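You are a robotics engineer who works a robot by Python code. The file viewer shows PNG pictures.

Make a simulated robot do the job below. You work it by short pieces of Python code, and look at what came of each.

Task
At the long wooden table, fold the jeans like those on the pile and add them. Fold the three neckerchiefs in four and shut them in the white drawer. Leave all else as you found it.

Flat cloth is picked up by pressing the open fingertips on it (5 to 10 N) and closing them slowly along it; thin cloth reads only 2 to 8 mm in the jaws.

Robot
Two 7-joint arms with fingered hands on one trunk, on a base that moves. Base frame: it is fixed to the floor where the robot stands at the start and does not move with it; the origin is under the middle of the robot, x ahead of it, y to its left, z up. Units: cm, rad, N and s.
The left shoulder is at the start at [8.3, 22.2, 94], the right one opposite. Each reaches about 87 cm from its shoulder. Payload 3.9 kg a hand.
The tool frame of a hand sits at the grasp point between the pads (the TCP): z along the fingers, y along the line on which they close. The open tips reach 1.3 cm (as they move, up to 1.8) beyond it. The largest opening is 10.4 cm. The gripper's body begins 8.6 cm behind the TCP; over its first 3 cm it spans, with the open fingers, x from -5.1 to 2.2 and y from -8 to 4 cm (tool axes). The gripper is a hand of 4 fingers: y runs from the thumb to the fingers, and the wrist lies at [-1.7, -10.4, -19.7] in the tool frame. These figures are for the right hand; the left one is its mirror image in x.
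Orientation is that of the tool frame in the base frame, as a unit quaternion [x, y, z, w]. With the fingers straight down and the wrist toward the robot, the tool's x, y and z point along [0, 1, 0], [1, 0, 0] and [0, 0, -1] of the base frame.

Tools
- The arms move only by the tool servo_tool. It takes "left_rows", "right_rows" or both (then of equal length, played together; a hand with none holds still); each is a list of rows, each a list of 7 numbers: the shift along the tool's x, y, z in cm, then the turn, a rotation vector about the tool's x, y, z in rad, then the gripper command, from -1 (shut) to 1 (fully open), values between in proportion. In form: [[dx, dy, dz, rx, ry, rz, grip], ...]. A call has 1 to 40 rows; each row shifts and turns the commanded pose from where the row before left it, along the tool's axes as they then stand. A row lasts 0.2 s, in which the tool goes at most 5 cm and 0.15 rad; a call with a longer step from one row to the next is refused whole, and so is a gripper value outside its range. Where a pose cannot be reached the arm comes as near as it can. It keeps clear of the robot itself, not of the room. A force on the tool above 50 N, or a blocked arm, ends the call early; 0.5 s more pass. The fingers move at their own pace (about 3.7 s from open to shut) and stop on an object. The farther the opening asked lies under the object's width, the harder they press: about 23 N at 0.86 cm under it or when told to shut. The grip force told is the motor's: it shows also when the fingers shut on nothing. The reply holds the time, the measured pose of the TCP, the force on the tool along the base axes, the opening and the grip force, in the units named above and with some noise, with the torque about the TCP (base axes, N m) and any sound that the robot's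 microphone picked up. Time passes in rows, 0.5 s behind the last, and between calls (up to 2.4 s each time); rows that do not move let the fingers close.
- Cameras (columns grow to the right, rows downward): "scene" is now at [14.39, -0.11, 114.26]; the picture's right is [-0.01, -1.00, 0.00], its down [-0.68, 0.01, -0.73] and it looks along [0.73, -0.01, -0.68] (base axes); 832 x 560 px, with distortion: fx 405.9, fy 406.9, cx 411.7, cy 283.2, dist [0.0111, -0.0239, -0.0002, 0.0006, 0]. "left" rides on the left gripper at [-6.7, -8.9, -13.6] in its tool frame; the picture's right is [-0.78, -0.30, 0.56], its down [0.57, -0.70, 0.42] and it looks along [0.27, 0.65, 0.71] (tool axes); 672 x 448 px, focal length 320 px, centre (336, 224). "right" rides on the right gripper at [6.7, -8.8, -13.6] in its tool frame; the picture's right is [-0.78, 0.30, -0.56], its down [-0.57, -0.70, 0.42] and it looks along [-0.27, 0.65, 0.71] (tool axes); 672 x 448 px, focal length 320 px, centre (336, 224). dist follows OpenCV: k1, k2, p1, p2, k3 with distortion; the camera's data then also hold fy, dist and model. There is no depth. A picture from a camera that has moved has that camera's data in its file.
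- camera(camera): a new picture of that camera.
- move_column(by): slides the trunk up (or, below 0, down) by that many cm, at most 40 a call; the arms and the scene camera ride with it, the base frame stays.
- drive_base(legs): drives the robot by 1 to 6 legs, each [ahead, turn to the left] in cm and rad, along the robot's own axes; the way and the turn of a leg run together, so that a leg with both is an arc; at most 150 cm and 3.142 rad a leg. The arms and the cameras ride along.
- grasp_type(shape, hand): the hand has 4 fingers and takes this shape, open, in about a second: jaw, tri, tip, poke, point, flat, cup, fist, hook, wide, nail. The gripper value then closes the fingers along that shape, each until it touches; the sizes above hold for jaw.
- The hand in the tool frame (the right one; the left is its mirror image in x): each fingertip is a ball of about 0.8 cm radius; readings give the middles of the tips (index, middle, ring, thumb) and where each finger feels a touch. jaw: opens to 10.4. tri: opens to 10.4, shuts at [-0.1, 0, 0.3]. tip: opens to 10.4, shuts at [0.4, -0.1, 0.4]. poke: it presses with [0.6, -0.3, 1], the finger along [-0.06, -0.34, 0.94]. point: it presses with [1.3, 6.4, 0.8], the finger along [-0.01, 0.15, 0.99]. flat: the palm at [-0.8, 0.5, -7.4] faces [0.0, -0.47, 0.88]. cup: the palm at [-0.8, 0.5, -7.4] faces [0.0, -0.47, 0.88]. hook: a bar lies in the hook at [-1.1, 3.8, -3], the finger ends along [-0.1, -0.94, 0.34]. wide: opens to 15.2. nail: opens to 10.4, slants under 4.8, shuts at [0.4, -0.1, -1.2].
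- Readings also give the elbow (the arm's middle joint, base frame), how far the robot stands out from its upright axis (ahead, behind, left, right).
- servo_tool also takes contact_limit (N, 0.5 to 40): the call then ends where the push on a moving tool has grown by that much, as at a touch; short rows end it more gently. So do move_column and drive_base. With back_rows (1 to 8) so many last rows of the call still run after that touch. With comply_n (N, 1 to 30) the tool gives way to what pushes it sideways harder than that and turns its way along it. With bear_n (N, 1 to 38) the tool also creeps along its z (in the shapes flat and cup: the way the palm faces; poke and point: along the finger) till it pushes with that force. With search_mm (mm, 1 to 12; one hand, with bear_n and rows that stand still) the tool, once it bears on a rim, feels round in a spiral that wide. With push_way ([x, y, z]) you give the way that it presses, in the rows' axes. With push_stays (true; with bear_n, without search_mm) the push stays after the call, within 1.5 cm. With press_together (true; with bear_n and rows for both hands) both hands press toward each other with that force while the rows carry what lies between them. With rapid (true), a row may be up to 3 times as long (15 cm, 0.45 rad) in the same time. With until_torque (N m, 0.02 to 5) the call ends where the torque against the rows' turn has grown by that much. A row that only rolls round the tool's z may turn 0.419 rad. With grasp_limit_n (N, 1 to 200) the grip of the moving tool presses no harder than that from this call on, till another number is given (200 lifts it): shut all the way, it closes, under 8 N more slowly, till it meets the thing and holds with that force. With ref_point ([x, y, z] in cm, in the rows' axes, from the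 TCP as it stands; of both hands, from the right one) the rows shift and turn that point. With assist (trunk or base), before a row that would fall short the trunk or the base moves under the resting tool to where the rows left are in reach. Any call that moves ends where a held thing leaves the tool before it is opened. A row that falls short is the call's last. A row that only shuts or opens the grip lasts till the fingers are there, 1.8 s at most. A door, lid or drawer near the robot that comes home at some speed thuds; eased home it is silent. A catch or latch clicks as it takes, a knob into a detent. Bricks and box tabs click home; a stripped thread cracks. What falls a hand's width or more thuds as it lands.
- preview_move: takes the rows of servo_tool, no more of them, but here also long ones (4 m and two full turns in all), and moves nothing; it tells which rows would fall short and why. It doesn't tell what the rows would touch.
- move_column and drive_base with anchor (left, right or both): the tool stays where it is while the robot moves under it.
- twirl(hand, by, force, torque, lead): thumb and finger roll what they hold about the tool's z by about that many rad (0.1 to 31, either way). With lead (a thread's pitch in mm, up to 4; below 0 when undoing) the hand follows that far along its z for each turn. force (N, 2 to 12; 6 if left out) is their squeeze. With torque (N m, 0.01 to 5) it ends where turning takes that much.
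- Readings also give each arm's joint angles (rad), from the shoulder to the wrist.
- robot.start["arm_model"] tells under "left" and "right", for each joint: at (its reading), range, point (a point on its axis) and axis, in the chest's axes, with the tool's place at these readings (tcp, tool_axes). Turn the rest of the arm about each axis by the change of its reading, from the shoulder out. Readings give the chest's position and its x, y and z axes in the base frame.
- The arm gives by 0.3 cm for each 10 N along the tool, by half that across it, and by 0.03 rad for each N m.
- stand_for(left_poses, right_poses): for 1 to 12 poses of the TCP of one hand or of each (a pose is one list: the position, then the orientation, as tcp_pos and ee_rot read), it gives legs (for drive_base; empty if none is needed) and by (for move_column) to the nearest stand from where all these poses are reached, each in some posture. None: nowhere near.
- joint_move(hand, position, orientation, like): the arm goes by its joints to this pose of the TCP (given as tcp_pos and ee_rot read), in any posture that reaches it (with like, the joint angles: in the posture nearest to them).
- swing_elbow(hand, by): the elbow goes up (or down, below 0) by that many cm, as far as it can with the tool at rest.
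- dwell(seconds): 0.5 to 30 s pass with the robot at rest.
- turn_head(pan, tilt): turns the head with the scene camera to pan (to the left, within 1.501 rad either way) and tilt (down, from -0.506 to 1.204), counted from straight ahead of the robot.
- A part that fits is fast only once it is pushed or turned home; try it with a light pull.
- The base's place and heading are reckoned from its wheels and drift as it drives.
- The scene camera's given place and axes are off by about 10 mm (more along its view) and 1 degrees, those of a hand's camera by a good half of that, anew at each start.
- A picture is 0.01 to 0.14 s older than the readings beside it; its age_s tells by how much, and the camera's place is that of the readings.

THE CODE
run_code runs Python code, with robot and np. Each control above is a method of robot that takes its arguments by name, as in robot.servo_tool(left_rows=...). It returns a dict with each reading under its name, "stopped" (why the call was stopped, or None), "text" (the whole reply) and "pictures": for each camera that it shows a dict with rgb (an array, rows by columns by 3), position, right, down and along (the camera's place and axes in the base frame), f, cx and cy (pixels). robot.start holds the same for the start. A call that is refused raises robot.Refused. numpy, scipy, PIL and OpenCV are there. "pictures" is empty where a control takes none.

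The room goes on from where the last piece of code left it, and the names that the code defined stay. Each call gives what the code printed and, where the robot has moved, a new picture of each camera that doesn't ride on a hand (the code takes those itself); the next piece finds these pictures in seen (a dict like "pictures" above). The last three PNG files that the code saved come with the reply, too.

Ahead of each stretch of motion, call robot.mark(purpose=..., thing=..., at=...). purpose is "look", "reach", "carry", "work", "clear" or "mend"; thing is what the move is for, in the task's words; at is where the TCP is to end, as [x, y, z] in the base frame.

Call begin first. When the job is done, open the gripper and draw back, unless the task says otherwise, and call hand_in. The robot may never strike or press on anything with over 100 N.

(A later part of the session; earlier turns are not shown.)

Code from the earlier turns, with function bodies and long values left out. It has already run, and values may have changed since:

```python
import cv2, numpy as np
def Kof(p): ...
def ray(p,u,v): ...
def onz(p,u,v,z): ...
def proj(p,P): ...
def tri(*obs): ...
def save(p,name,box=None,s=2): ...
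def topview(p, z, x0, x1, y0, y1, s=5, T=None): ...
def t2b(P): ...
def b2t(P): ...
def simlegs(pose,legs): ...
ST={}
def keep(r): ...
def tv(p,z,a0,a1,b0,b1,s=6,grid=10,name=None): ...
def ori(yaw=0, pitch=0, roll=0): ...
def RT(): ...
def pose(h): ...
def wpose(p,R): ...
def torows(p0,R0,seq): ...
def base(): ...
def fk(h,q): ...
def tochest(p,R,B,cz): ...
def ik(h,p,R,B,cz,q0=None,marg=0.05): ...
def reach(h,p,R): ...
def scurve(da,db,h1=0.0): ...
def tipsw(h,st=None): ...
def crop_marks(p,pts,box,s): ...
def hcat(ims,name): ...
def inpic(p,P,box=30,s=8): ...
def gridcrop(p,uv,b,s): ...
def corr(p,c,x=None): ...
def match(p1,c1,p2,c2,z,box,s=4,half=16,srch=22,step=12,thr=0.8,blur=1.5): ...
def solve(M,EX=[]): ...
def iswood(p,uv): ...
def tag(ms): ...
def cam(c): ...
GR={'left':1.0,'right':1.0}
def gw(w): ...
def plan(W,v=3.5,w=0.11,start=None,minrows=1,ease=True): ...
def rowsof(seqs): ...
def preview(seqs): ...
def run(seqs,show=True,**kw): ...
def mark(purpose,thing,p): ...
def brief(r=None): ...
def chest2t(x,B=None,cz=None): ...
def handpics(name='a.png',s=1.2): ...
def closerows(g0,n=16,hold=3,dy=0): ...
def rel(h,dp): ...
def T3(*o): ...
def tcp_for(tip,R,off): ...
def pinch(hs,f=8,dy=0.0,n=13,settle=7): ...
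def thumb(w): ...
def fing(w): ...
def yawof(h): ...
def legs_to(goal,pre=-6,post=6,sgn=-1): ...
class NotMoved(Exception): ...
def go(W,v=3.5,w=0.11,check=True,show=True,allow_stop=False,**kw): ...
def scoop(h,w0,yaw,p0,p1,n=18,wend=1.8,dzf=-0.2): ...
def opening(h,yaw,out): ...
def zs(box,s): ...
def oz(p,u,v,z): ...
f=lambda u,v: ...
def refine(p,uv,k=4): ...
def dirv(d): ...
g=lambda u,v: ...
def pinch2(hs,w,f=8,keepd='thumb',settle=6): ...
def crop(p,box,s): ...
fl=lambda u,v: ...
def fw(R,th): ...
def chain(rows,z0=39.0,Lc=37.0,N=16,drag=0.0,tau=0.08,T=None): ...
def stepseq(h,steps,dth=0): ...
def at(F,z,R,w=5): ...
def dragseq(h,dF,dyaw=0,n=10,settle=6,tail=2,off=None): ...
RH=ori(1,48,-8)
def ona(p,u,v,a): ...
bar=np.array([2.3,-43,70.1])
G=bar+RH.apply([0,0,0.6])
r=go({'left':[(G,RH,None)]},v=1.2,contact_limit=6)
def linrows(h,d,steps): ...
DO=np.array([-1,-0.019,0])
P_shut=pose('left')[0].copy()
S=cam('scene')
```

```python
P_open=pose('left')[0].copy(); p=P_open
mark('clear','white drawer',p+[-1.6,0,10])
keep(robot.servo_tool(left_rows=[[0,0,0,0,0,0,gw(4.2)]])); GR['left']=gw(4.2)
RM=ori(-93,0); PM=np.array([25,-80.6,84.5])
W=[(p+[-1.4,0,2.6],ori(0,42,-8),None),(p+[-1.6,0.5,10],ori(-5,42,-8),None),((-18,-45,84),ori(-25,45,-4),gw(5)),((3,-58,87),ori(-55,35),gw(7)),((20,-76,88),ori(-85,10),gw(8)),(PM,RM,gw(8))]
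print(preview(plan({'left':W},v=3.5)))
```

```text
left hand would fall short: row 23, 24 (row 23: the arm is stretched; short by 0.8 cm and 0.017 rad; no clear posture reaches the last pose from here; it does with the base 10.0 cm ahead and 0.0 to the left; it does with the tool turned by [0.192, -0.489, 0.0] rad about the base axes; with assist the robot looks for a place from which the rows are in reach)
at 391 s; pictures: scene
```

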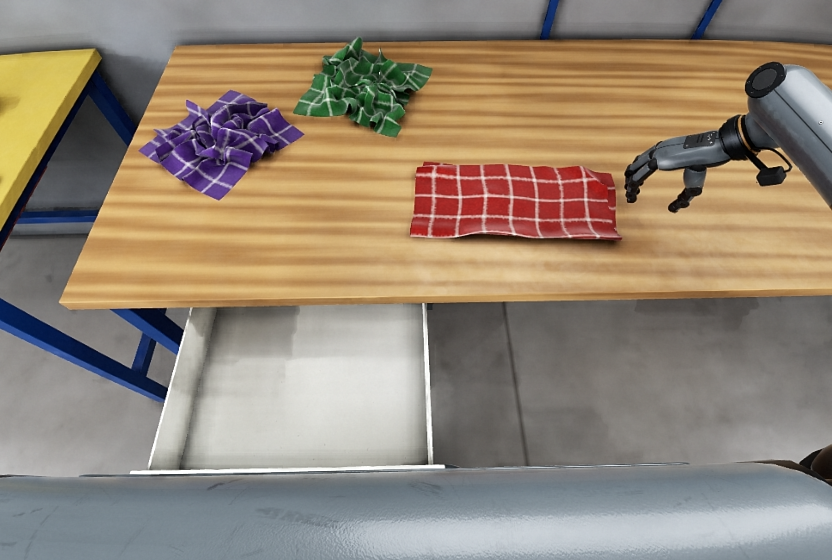

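```python
W=[(p+[-1.4,0,2.6],ori(0,42,-8),None),(p+[-1.6,0.5,10],ori(-5,42,-8),None),((-18,-45,84),ori(-25,45,-4),gw(5)),((3,-60,87),ori(-60,30),gw(7)),((14,-76,88),ori(-85,10),gw(8))]
go({'left':W},v=[1.5,2.5,3.5,3.8,3.5],show=False)
mark('reach','red neckerchief',(25,-80.6,81.2))
keep(robot.drive_base(legs=[[7.0,0]])); brief()
S=cam('scene'); tv(S,80.5,0,45,-115,-45,13,10,'t.png'); L,R=handpics('c.png',1.4)
```

```text
t 397.5 stopped None base [-31.4  -60.46   0.02] cz 121.17
  left [ 20.27 -76.    87.52] F [0.  0.1 0.1] w 8.12 gf 0.1 elb [ -1. -35. 103.] q [ 0.81  0.28 -0.94  1.56  1.15 -1.   -0.42]
  right [  28.91 -103.92   85.16] F [-0.2  0.1 -0.1] w 5.08 gf 0.0 elb [  -8. -106.  112.] q [ 0.59  1.11 -0.54  1.18  1.73 -1.22 -1.1 ]
  > stops so far: 1
at 397 s; pictures: scene, t.png, c.png
```

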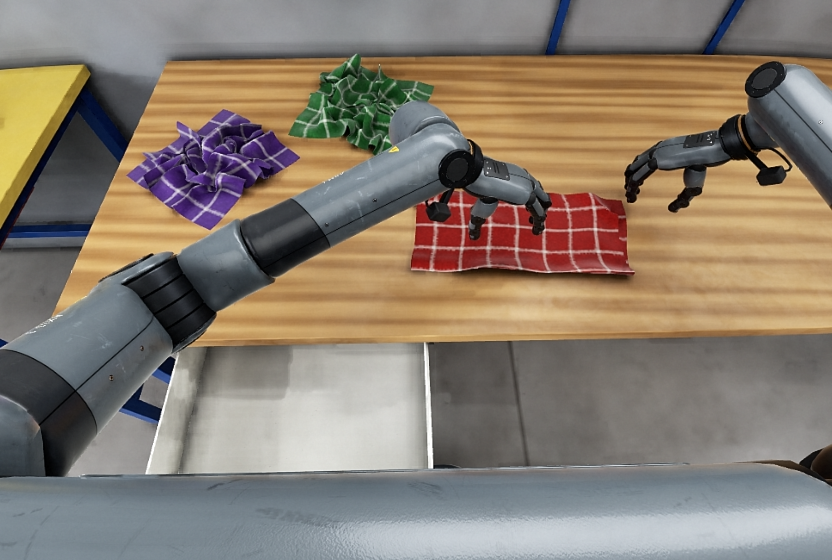

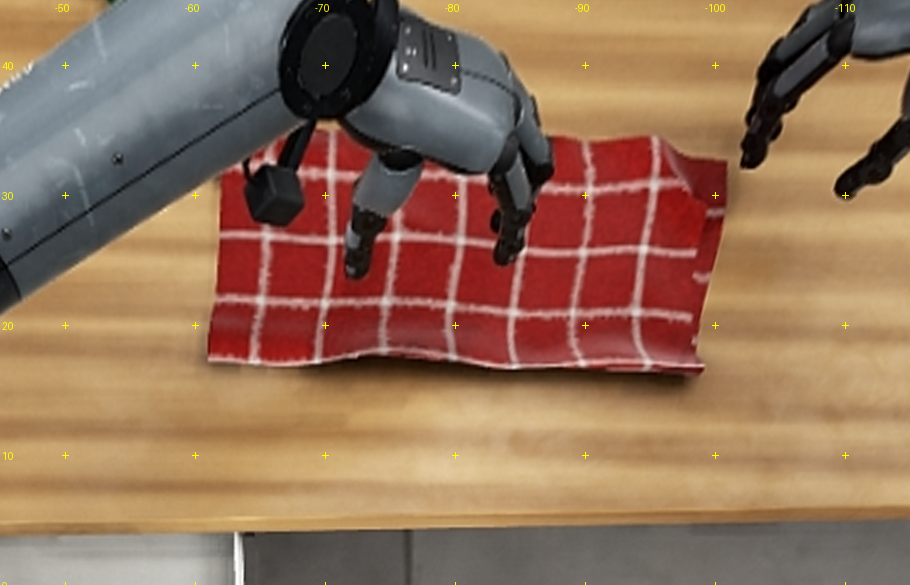

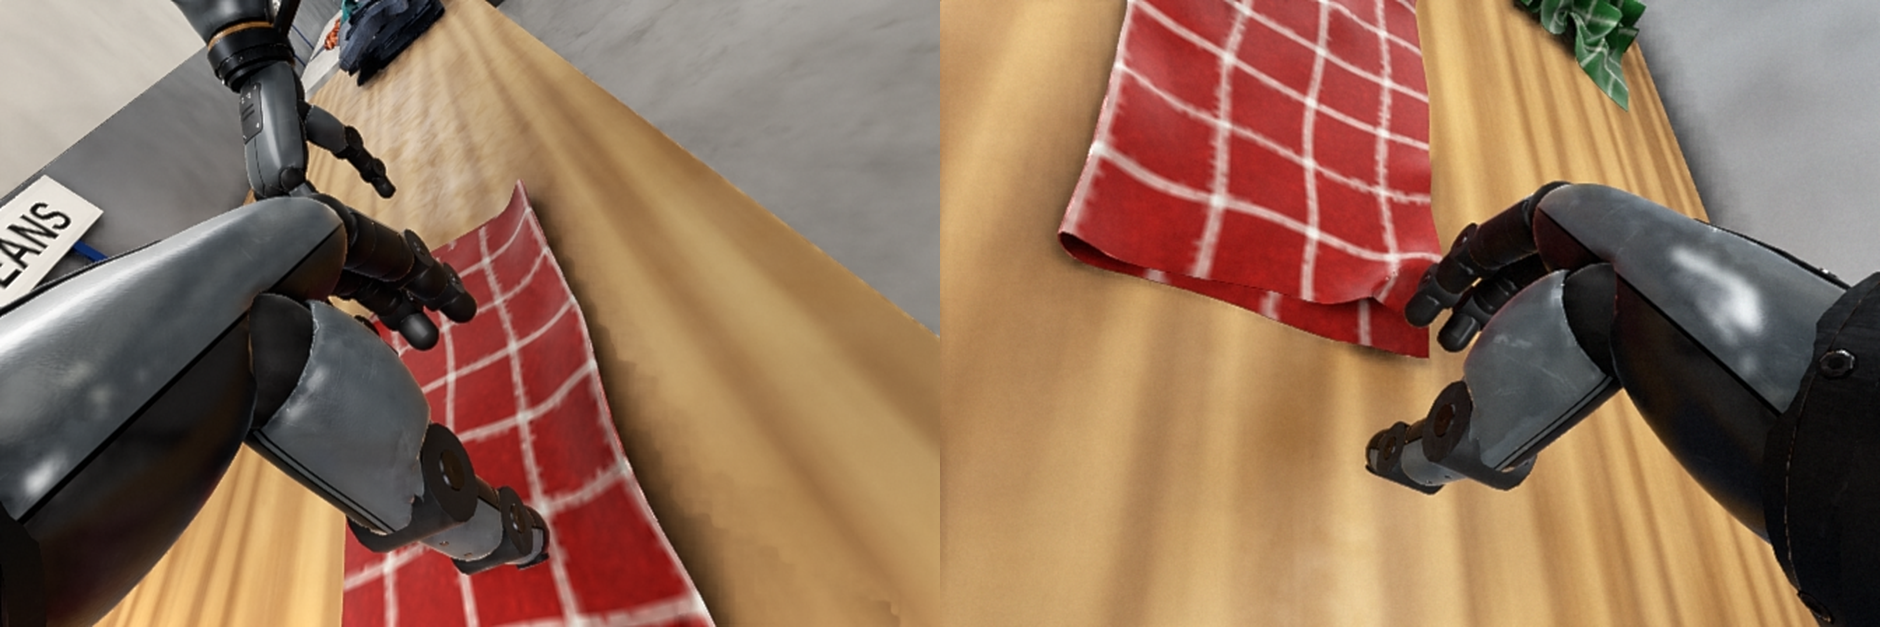

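```python
RM=ori(-94,1)
go({'left':[((23.8,-79.8,84.5),ori(-93,3),None),((24.5,-80.5,82.1),RM,None)]},v=[2,1.5],show=False)
g0=GR['left']; g1=gw(3.6); n=9
rows=[[0,0,0,0,0,0,g0]]*6+[[0,0.01,0,0,0,0,g0+(g1-g0)*(i+1)/n] for i in range(n)]+[[0,0,0,0,0,0,g1]]*1
keep(robot.servo_tool(left_rows=rows,bear_n=9,push_stays=True)); GR['left']=g1; brief()
print(b2t(tipsw('left')))
S=cam('scene'); tv(S,80.5,0,45,-115,-45,13,10,'t.png'); L,R=handpics('c.png',1.4)
```

```text
t 404.7 stopped None base [-31.43 -60.46   0.02] cz 121.15
  left [ 24.38 -80.81  80.89] F [-0.2 -0.7  9. ] w 2.83 gf 1.6 elb [  1. -47. 108.] q [ 1.09 -0.09 -0.99  0.79  1.38 -0.98 -0.86]
  right [  28.75 -103.93   85.29] F [ 0.2  0.  -0.5] w 5.08 gf 0.0 elb [  -8. -106.  112.] q [ 0.59  1.11 -0.54  1.18  1.73 -1.22 -1.1 ]
  > left_still pressing with: 9
  > left joints allow a turn about the tool's z of: [0.0, -1.571]
  > stops so far: 1
[[ 23.29 -82.75  80.58]
 [ 25.34 -83.11  80.59]
 [ 27.37 -82.89  80.85]
 [ 24.47 -79.4   80.78]]
at 405 s; pictures: scene, t.png, c.png
```

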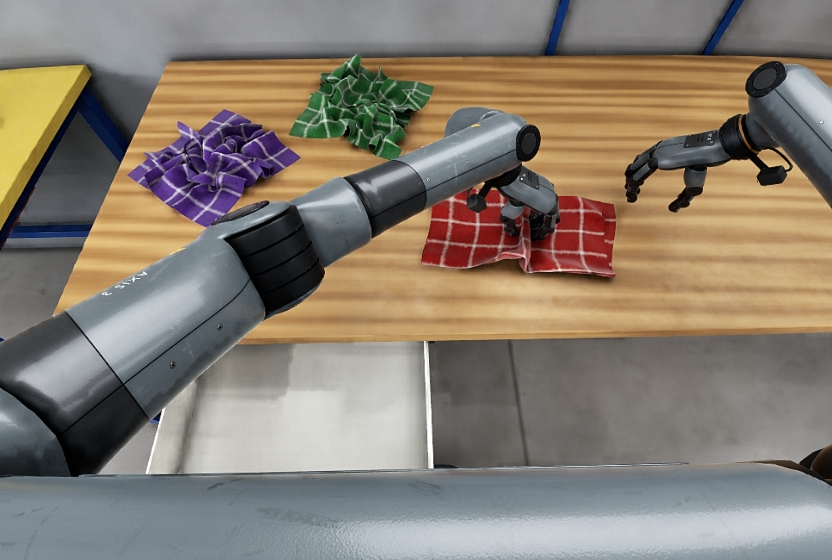

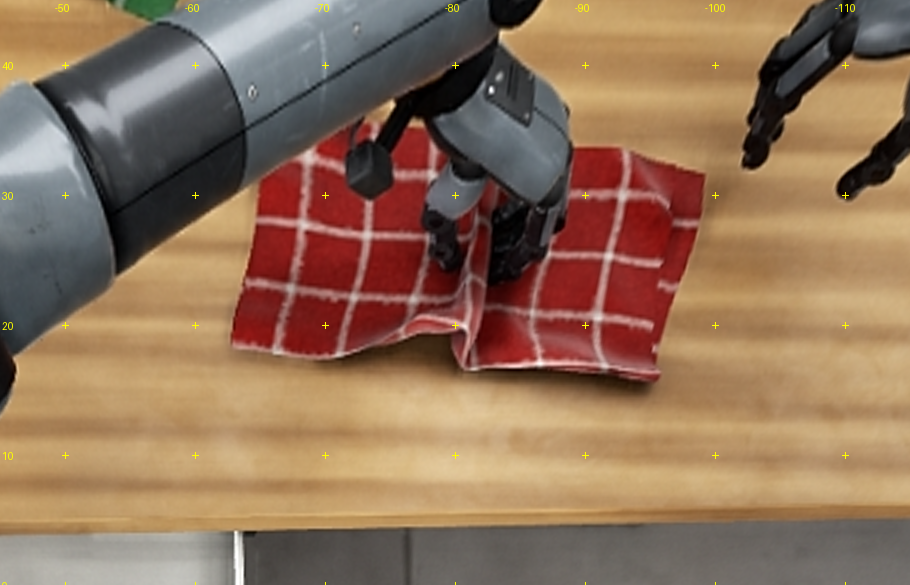

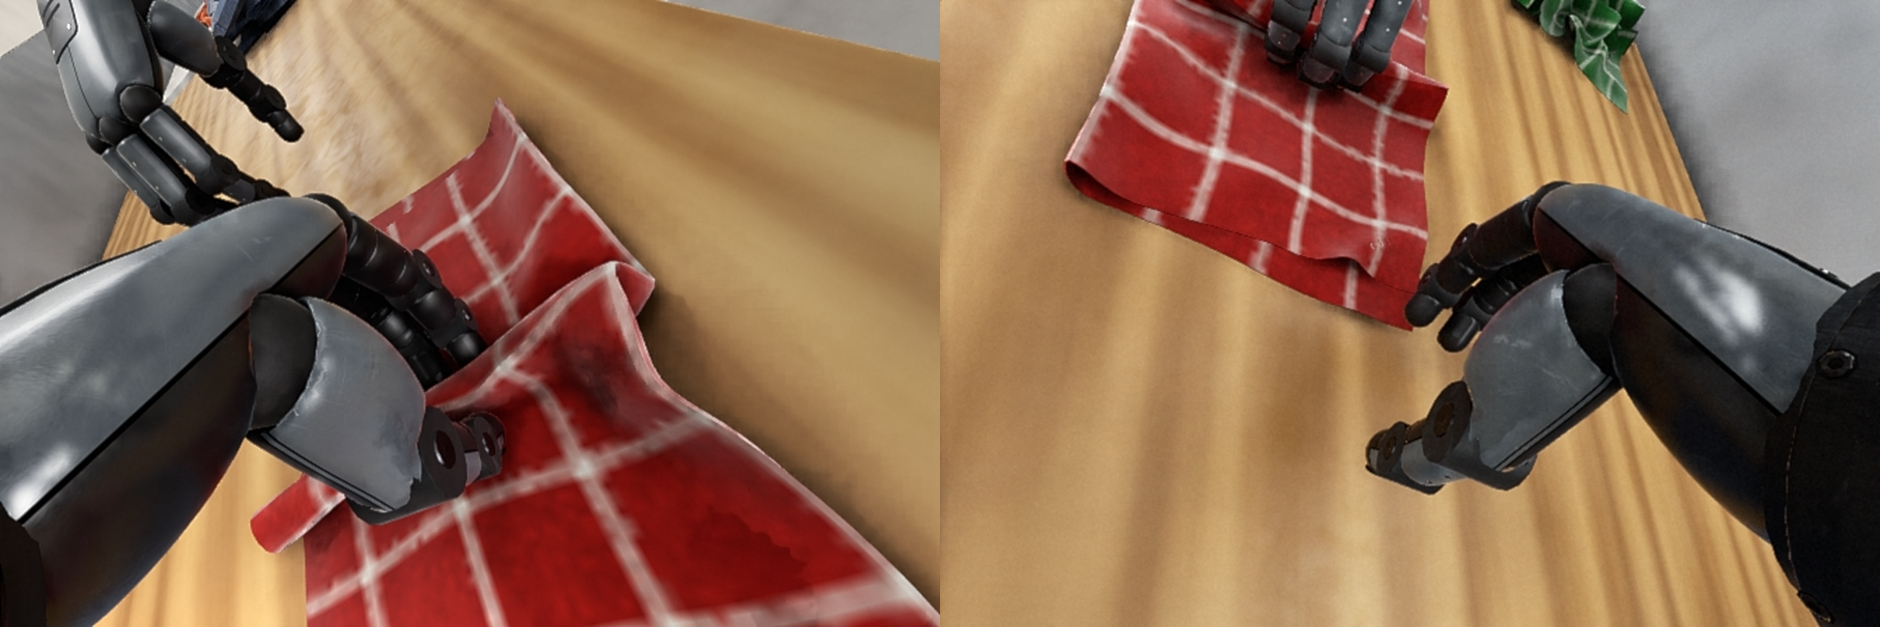

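```python
g0=GR['left']; n=6
rows=[[0,0.01,0,0,0,0,g0+(-1-g0)*(i+1)/n] for i in range(n)]+[[0,0,0,0,0,0,-1]]*3
keep(robot.servo_tool(left_rows=rows,bear_n=8)); GR['left']=-1; brief(); print(ST['left_fingertips'])
if ST['left_gripper_width']>0.2:
    mark('work','red neckerchief',(20,-77,99))
    go({'left':[(rel('left',[0,0,3]),None,None),((23,-79.5,91),ori(-93,4),None),((19,-76,99),ori(-92,10),None)]},v=[1.2,2,2.2],allow_stop=True)
S=cam('scene'); save(S,'s.png',(380,60,700,330),4); L,R=handpics('c.png',1.4)
```

```text
t 407.0 stopped None base [-31.43 -60.47   0.02] cz 121.15
  left [ 24.42 -80.71  80.98] F [-0.8  2.   9.1] w 1.32 gf 23.1 elb [  1. -47. 108.] q [ 1.1  -0.09 -0.99  0.79  1.38 -0.99 -0.86]
  right [  28.76 -103.87   85.31] F [ 0.1 -0.1 -0.3] w 5.08 gf 0.0 elb [  -8. -106.  112.] q [ 0.59  1.11 -0.54  1.18  1.73 -1.22 -1.1 ]
  > left_mean force: [-1.45, 1.42, 8.91]
  > right_mean force: [0.13, -0.07, -0.26]
  > left joints allow a turn about the tool's z of: [0.0, -1.571]
  > stops so far: 1
[[-0.8, 1.36, 0.31], [1.13, 1.53, 0.29], [3.1, 1.32, 0.13], [-0.19, -0.21, -0.1]]
t 409.8 stopped None base [-31.43 -60.47   0.02] cz 121.19
  left [ 19.04 -75.96  98.64] F [-0.3 -0.1 -0.5] w 0.82 gf 23.2 elb [  3. -33. 109.] q [ 1.    0.38 -0.89  1.7   1.36 -1.11 -0.37]
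  right [  28.82 -103.89   85.23] F [ 0.2  0.  -0.2] w 5.08 gf 0.0 elb [  -8. -106.  112.] q [ 0.59  1.11 -0.54  1.18  1.73 -1.22 -1.1 ]
  > left joints allow a turn about the tool's z of: [1.745, -2.094]
  > stops so far: 1
at 411 s; pictures: scene, s.png, c.png
```

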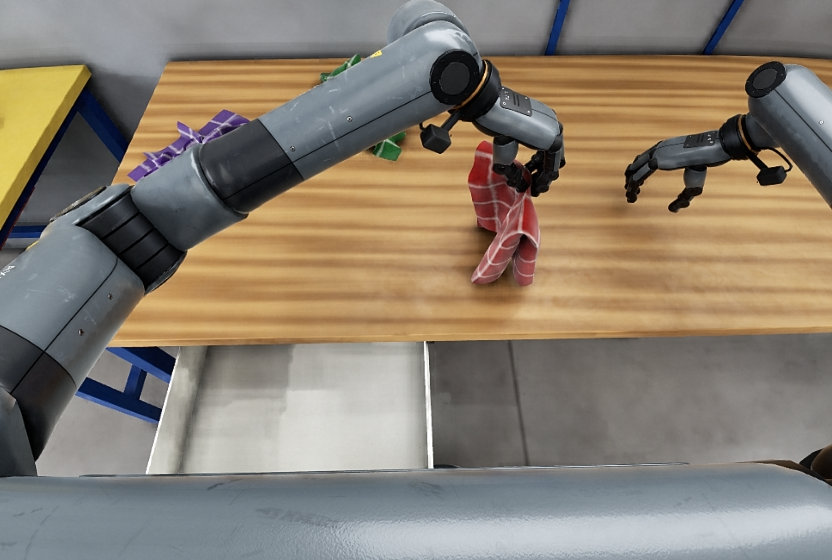

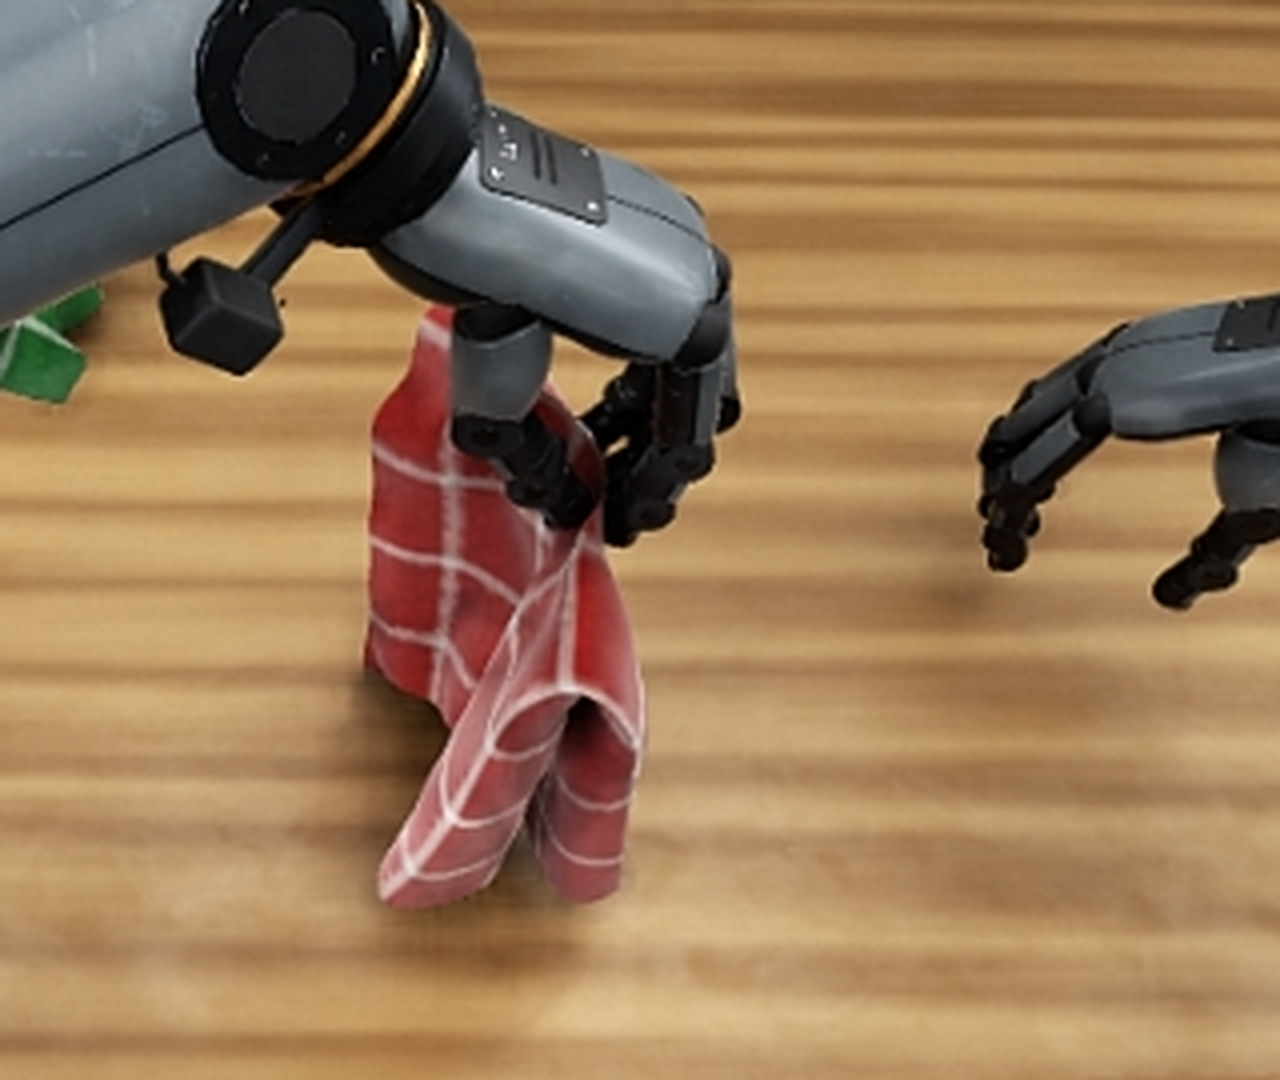

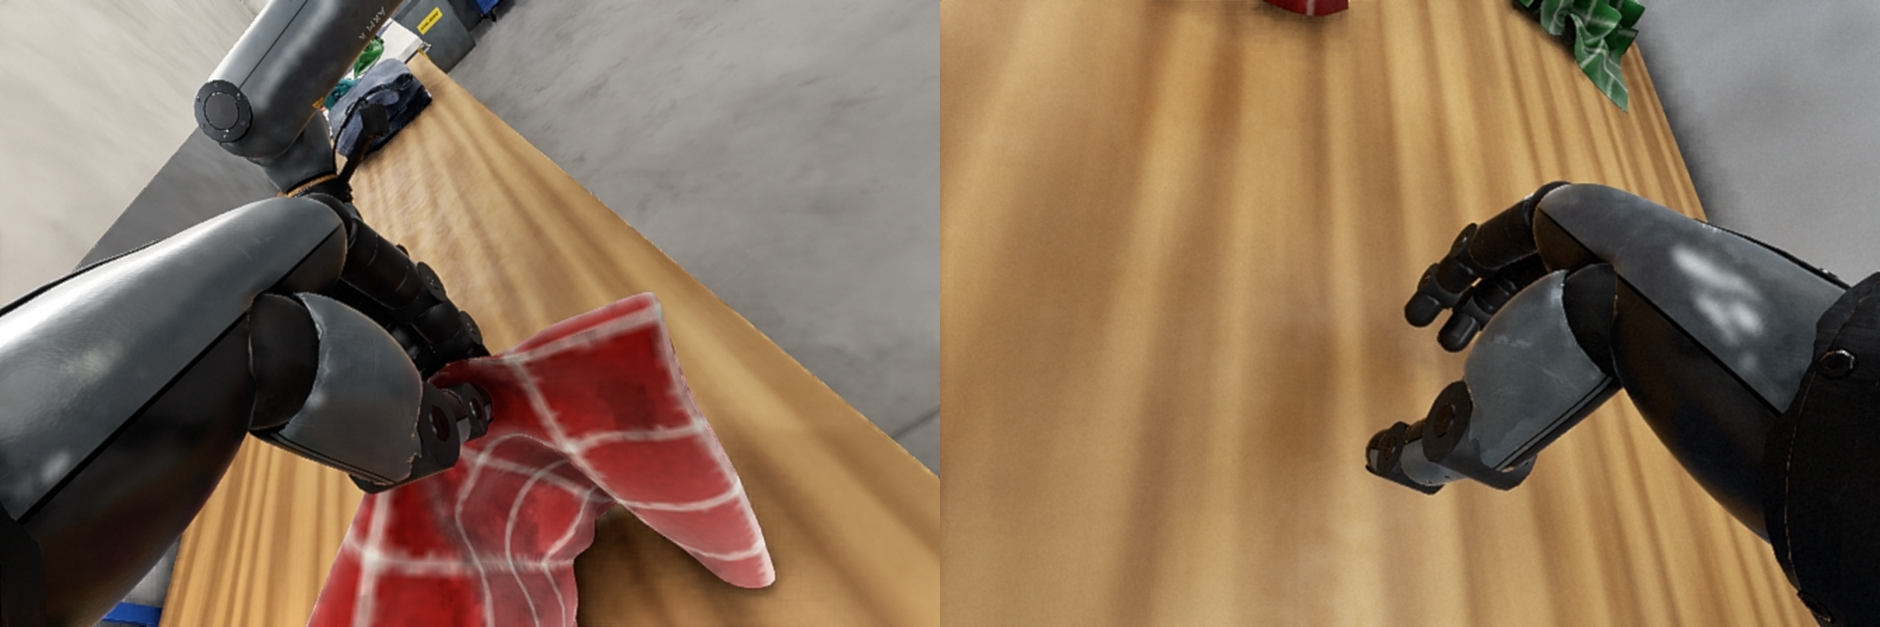

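```python
mark('carry','red neckerchief',(-8.5,-39.5,70.6))
keep(robot.drive_base(legs=[[-9.0,0]])); brief()
W1=[((2,-55,100),ori(-92,8),None),((-6,-30,100),ori(-90,4),None),((-8,-17,97),ori(-90,0),None),((-8.5,-15,90),ori(-90,-3),None)]
W2=[((-8.5,-20,89),ori(-90,-8),None),((-8.5,-28,86.5),ori(-90,-15),None),((-8.5,-35,82.5),ori(-90,-22),None),((-8.5,-40.5,77.5),ori(-90,-26),None),((-8.5,-40,72),ori(-90,-28),None)]
print(preview(plan({'left':W1+W2},v=4)))
```

```text
t 412.4 stopped None base [-39.68 -60.72   0.02] cz 121.17
  left [ 10.21 -76.21  98.48] F [ 0.3 -0.3 -0.5] w 0.82 gf 23.2 elb [ -6. -34. 109.] q [ 1.    0.38 -0.89  1.7   1.36 -1.11 -0.37]
  right [  20.07 -104.06   85.11] F [ 0.2 -0.4 -0.5] w 5.08 gf 0.0 elb [ -17. -106.  112.] q [ 0.59  1.11 -0.54  1.18  1.73 -1.22 -1.1 ]
  > stops so far: 1
every row is in reach
at 412 s; pictures: scene
```

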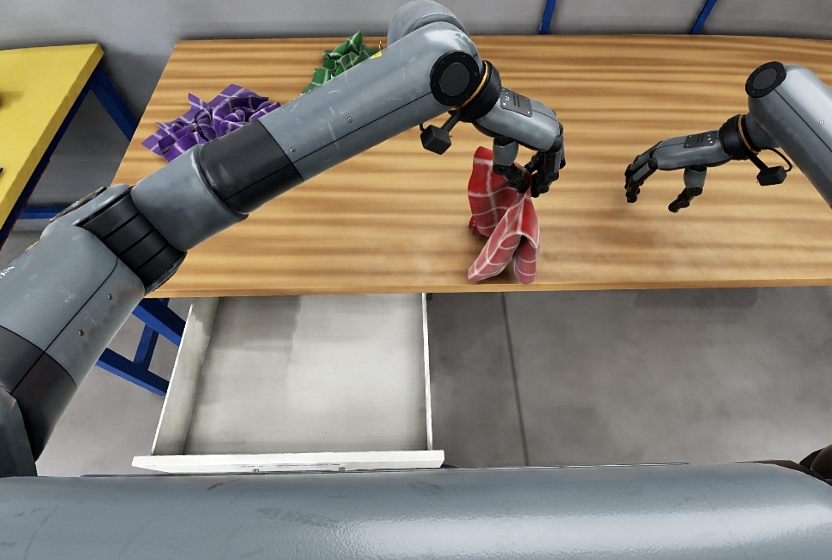

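```python
W1=[((0,-58,98.5),ori(-92,8),None),((-7,-32,98),ori(-90,4),None),((-8.5,-18,95.5),ori(-90,0),None),((-8.5,-15,90),ori(-90,-3),None)]
go({'left':W1},v=[3.2,3.5,2.8,1.8])
S=cam('scene'); save(S,'s.png',(0,150,460,500),3); L,R=handpics('c.png',1.4)
```

```text
t 419.1 stopped None base [-39.68 -60.72   0.02] cz 121.19
  left [ -8.63 -14.92  90.  ] F [ 0.   0.  -0.4] w 0.8 gf 22.7 elb [-42. -11. 114.] q [-0.55  1.21  0.45  1.99  1.88 -1.56 -1.5 ]
  right [  19.97 -104.07   85.2 ] F [ 0.1 -0.1 -0.2] w 5.08 gf 0.1 elb [ -17. -106.  112.] q [ 0.59  1.11 -0.54  1.18  1.73 -1.22 -1.1 ]
  > left joints allow a turn about the tool's z of: [2.094, -3.491]
  > stops so far: 1
at 420 s; pictures: scene, s.png, c.png
```

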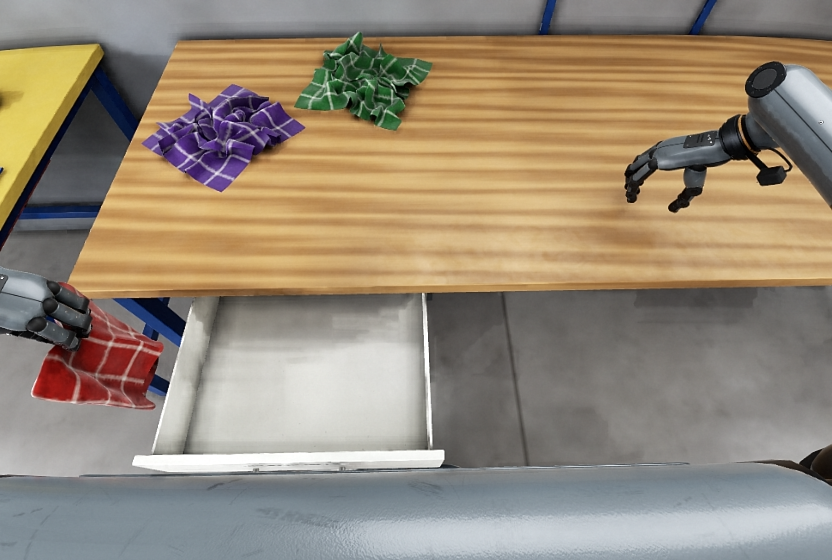

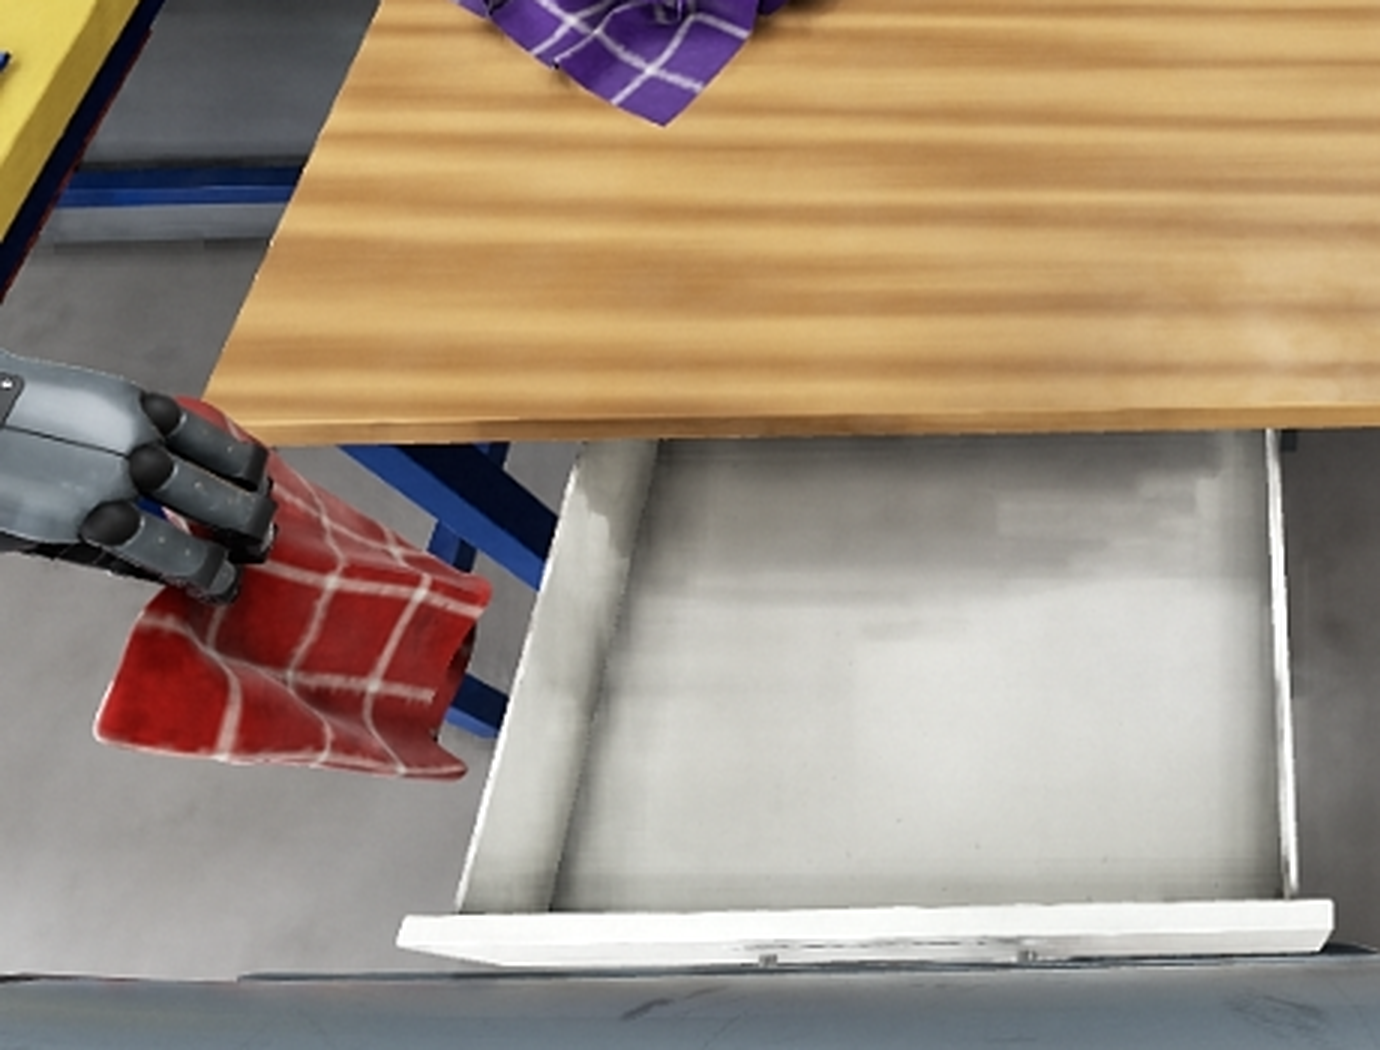

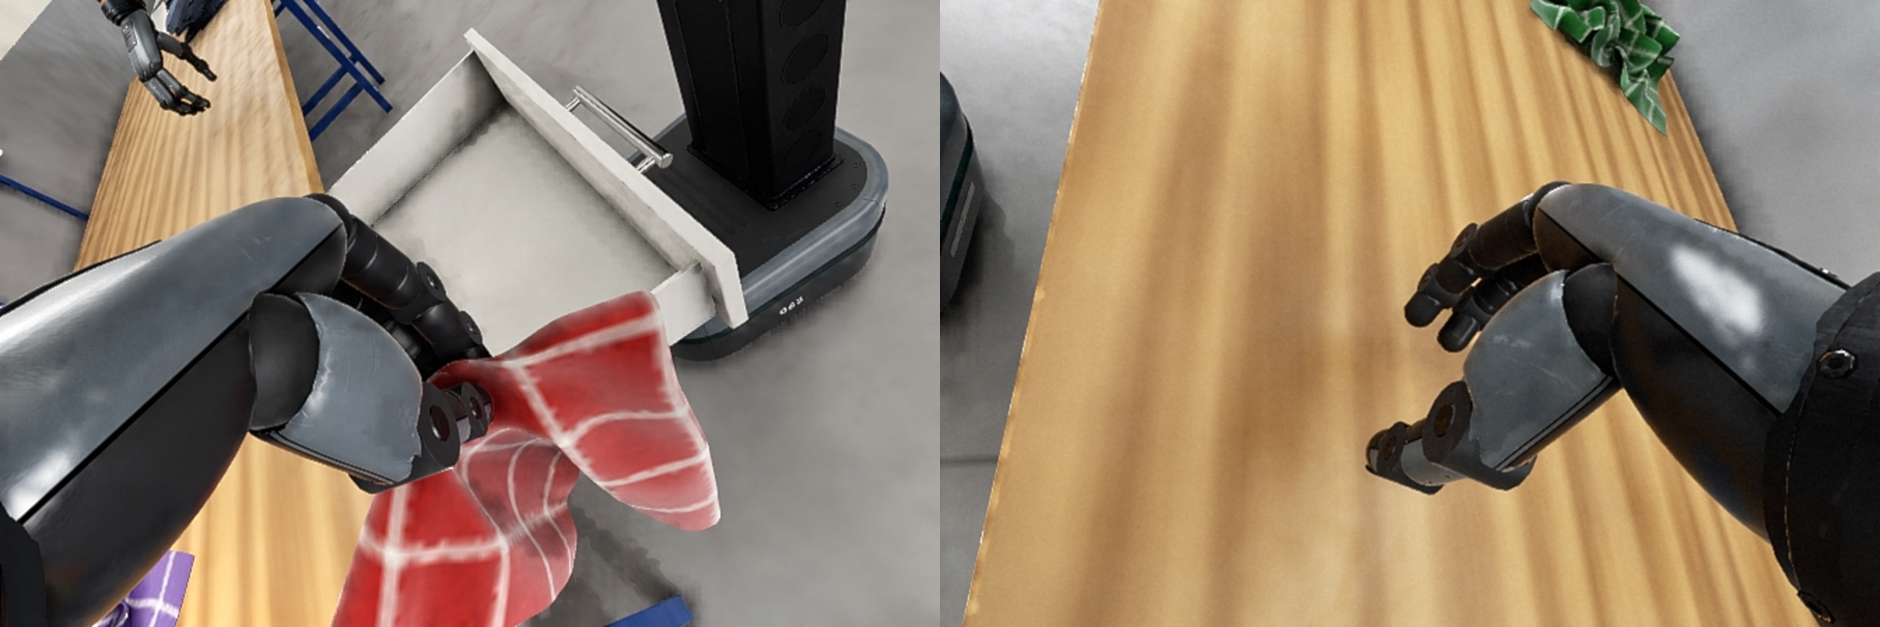

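```python
W2=[((-8.5,-20,87.5),ori(-90,-8),None),((-8.5,-28,85),ori(-90,-16),None),((-8.5,-35,81.5),ori(-90,-24),None),((-8.5,-41,77),ori(-90,-30),None),((-8.5,-40.5,72),ori(-90,-32),None)]
go({'left':W2},v=[1.8,2,2,2,1.5])
S=cam('scene'); save(S,'s.png',(100,230,460,500),4); L,R=handpics('c.png',1.4)
```

```text
t 424.7 stopped None base [-39.68 -60.72   0.02] cz 121.18
  left [ -8.39 -40.49  71.96] F [-0.3  0.3  0. ] w 0.8 gf 22.7 elb [-30. -17. 101.] q [ 0.07  0.89 -0.94  2.17  0.58 -1.37 -0.53]
  right [  19.97 -104.06   85.2 ] F [ 0.3 -0.3 -0.2] w 5.08 gf 0.0 elb [ -17. -106.  112.] q [ 0.59  1.11 -0.54  1.18  1.73 -1.22 -1.1 ]
  > left joints allow a turn about the tool's z of: [3.665, -2.967]
  > stops so far: 1
at 425 s; pictures: scene, s.png, c.png
```

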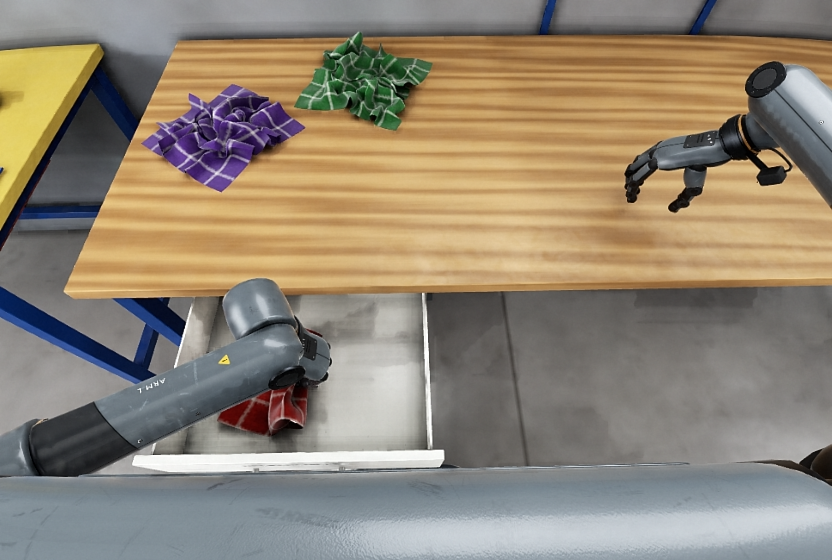

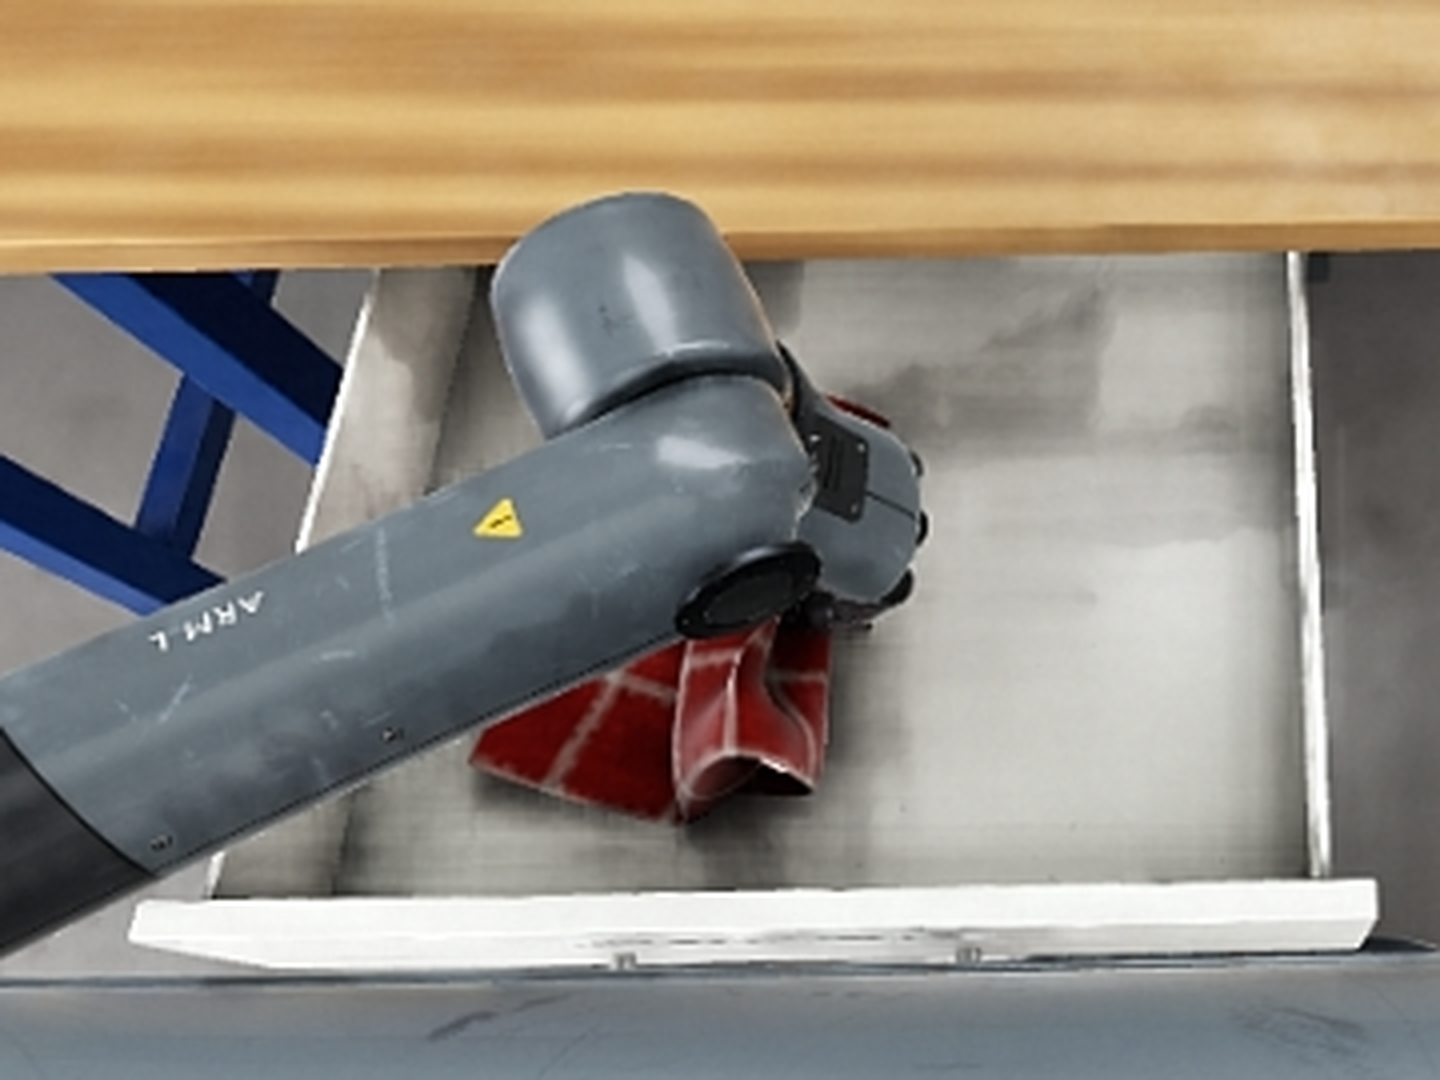

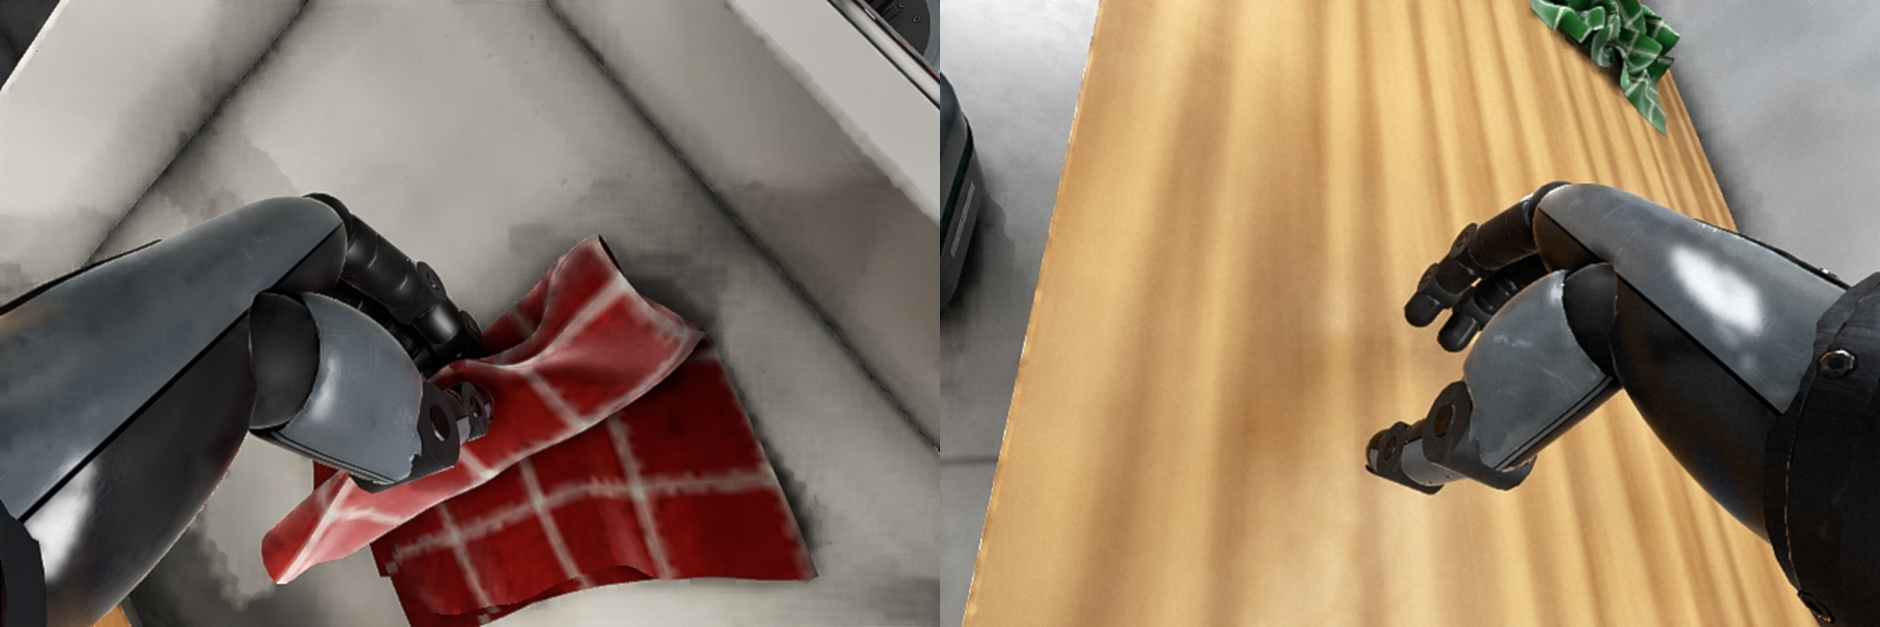

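```python
go({'left':[((-8.5,-44,72),ori(-90,-34),None),((-8.5,-47,70.8),ori(-90,-36),None)]},v=1.3)
S=cam('scene'); save(S,'s.png',(100,230,460,500),4); L,R=handpics('c.png',1.4); print(b2t(tipsw('left')))
```

```text
t 426.8 stopped None base [-39.68 -60.72   0.02] cz 121.18
  left [ -8.45 -46.98  70.78] F [-0.2  0.2 -0.4] w 0.8 gf 23.3 elb [-27. -22.  98.] q [ 0.18  0.68 -1.09  2.05  0.46 -1.49 -0.42]
  right [  19.97 -104.09   85.19] F [ 0.2 -0.3 -0.2] w 5.08 gf 0.0 elb [ -17. -106.  112.] q [ 0.59  1.11 -0.54  1.18  1.73 -1.22 -1.1 ]
  > left joints allow a turn about the tool's z of: [3.491, -2.793]
  > stops so far: 1
[[ -9.27 -47.87  69.66]
 [ -7.35 -47.72  69.73]
 [ -5.41 -47.71  70.18]
 [ -8.49 -46.87  70.83]]
at 427 s; pictures: scene, s.png, c.png
```

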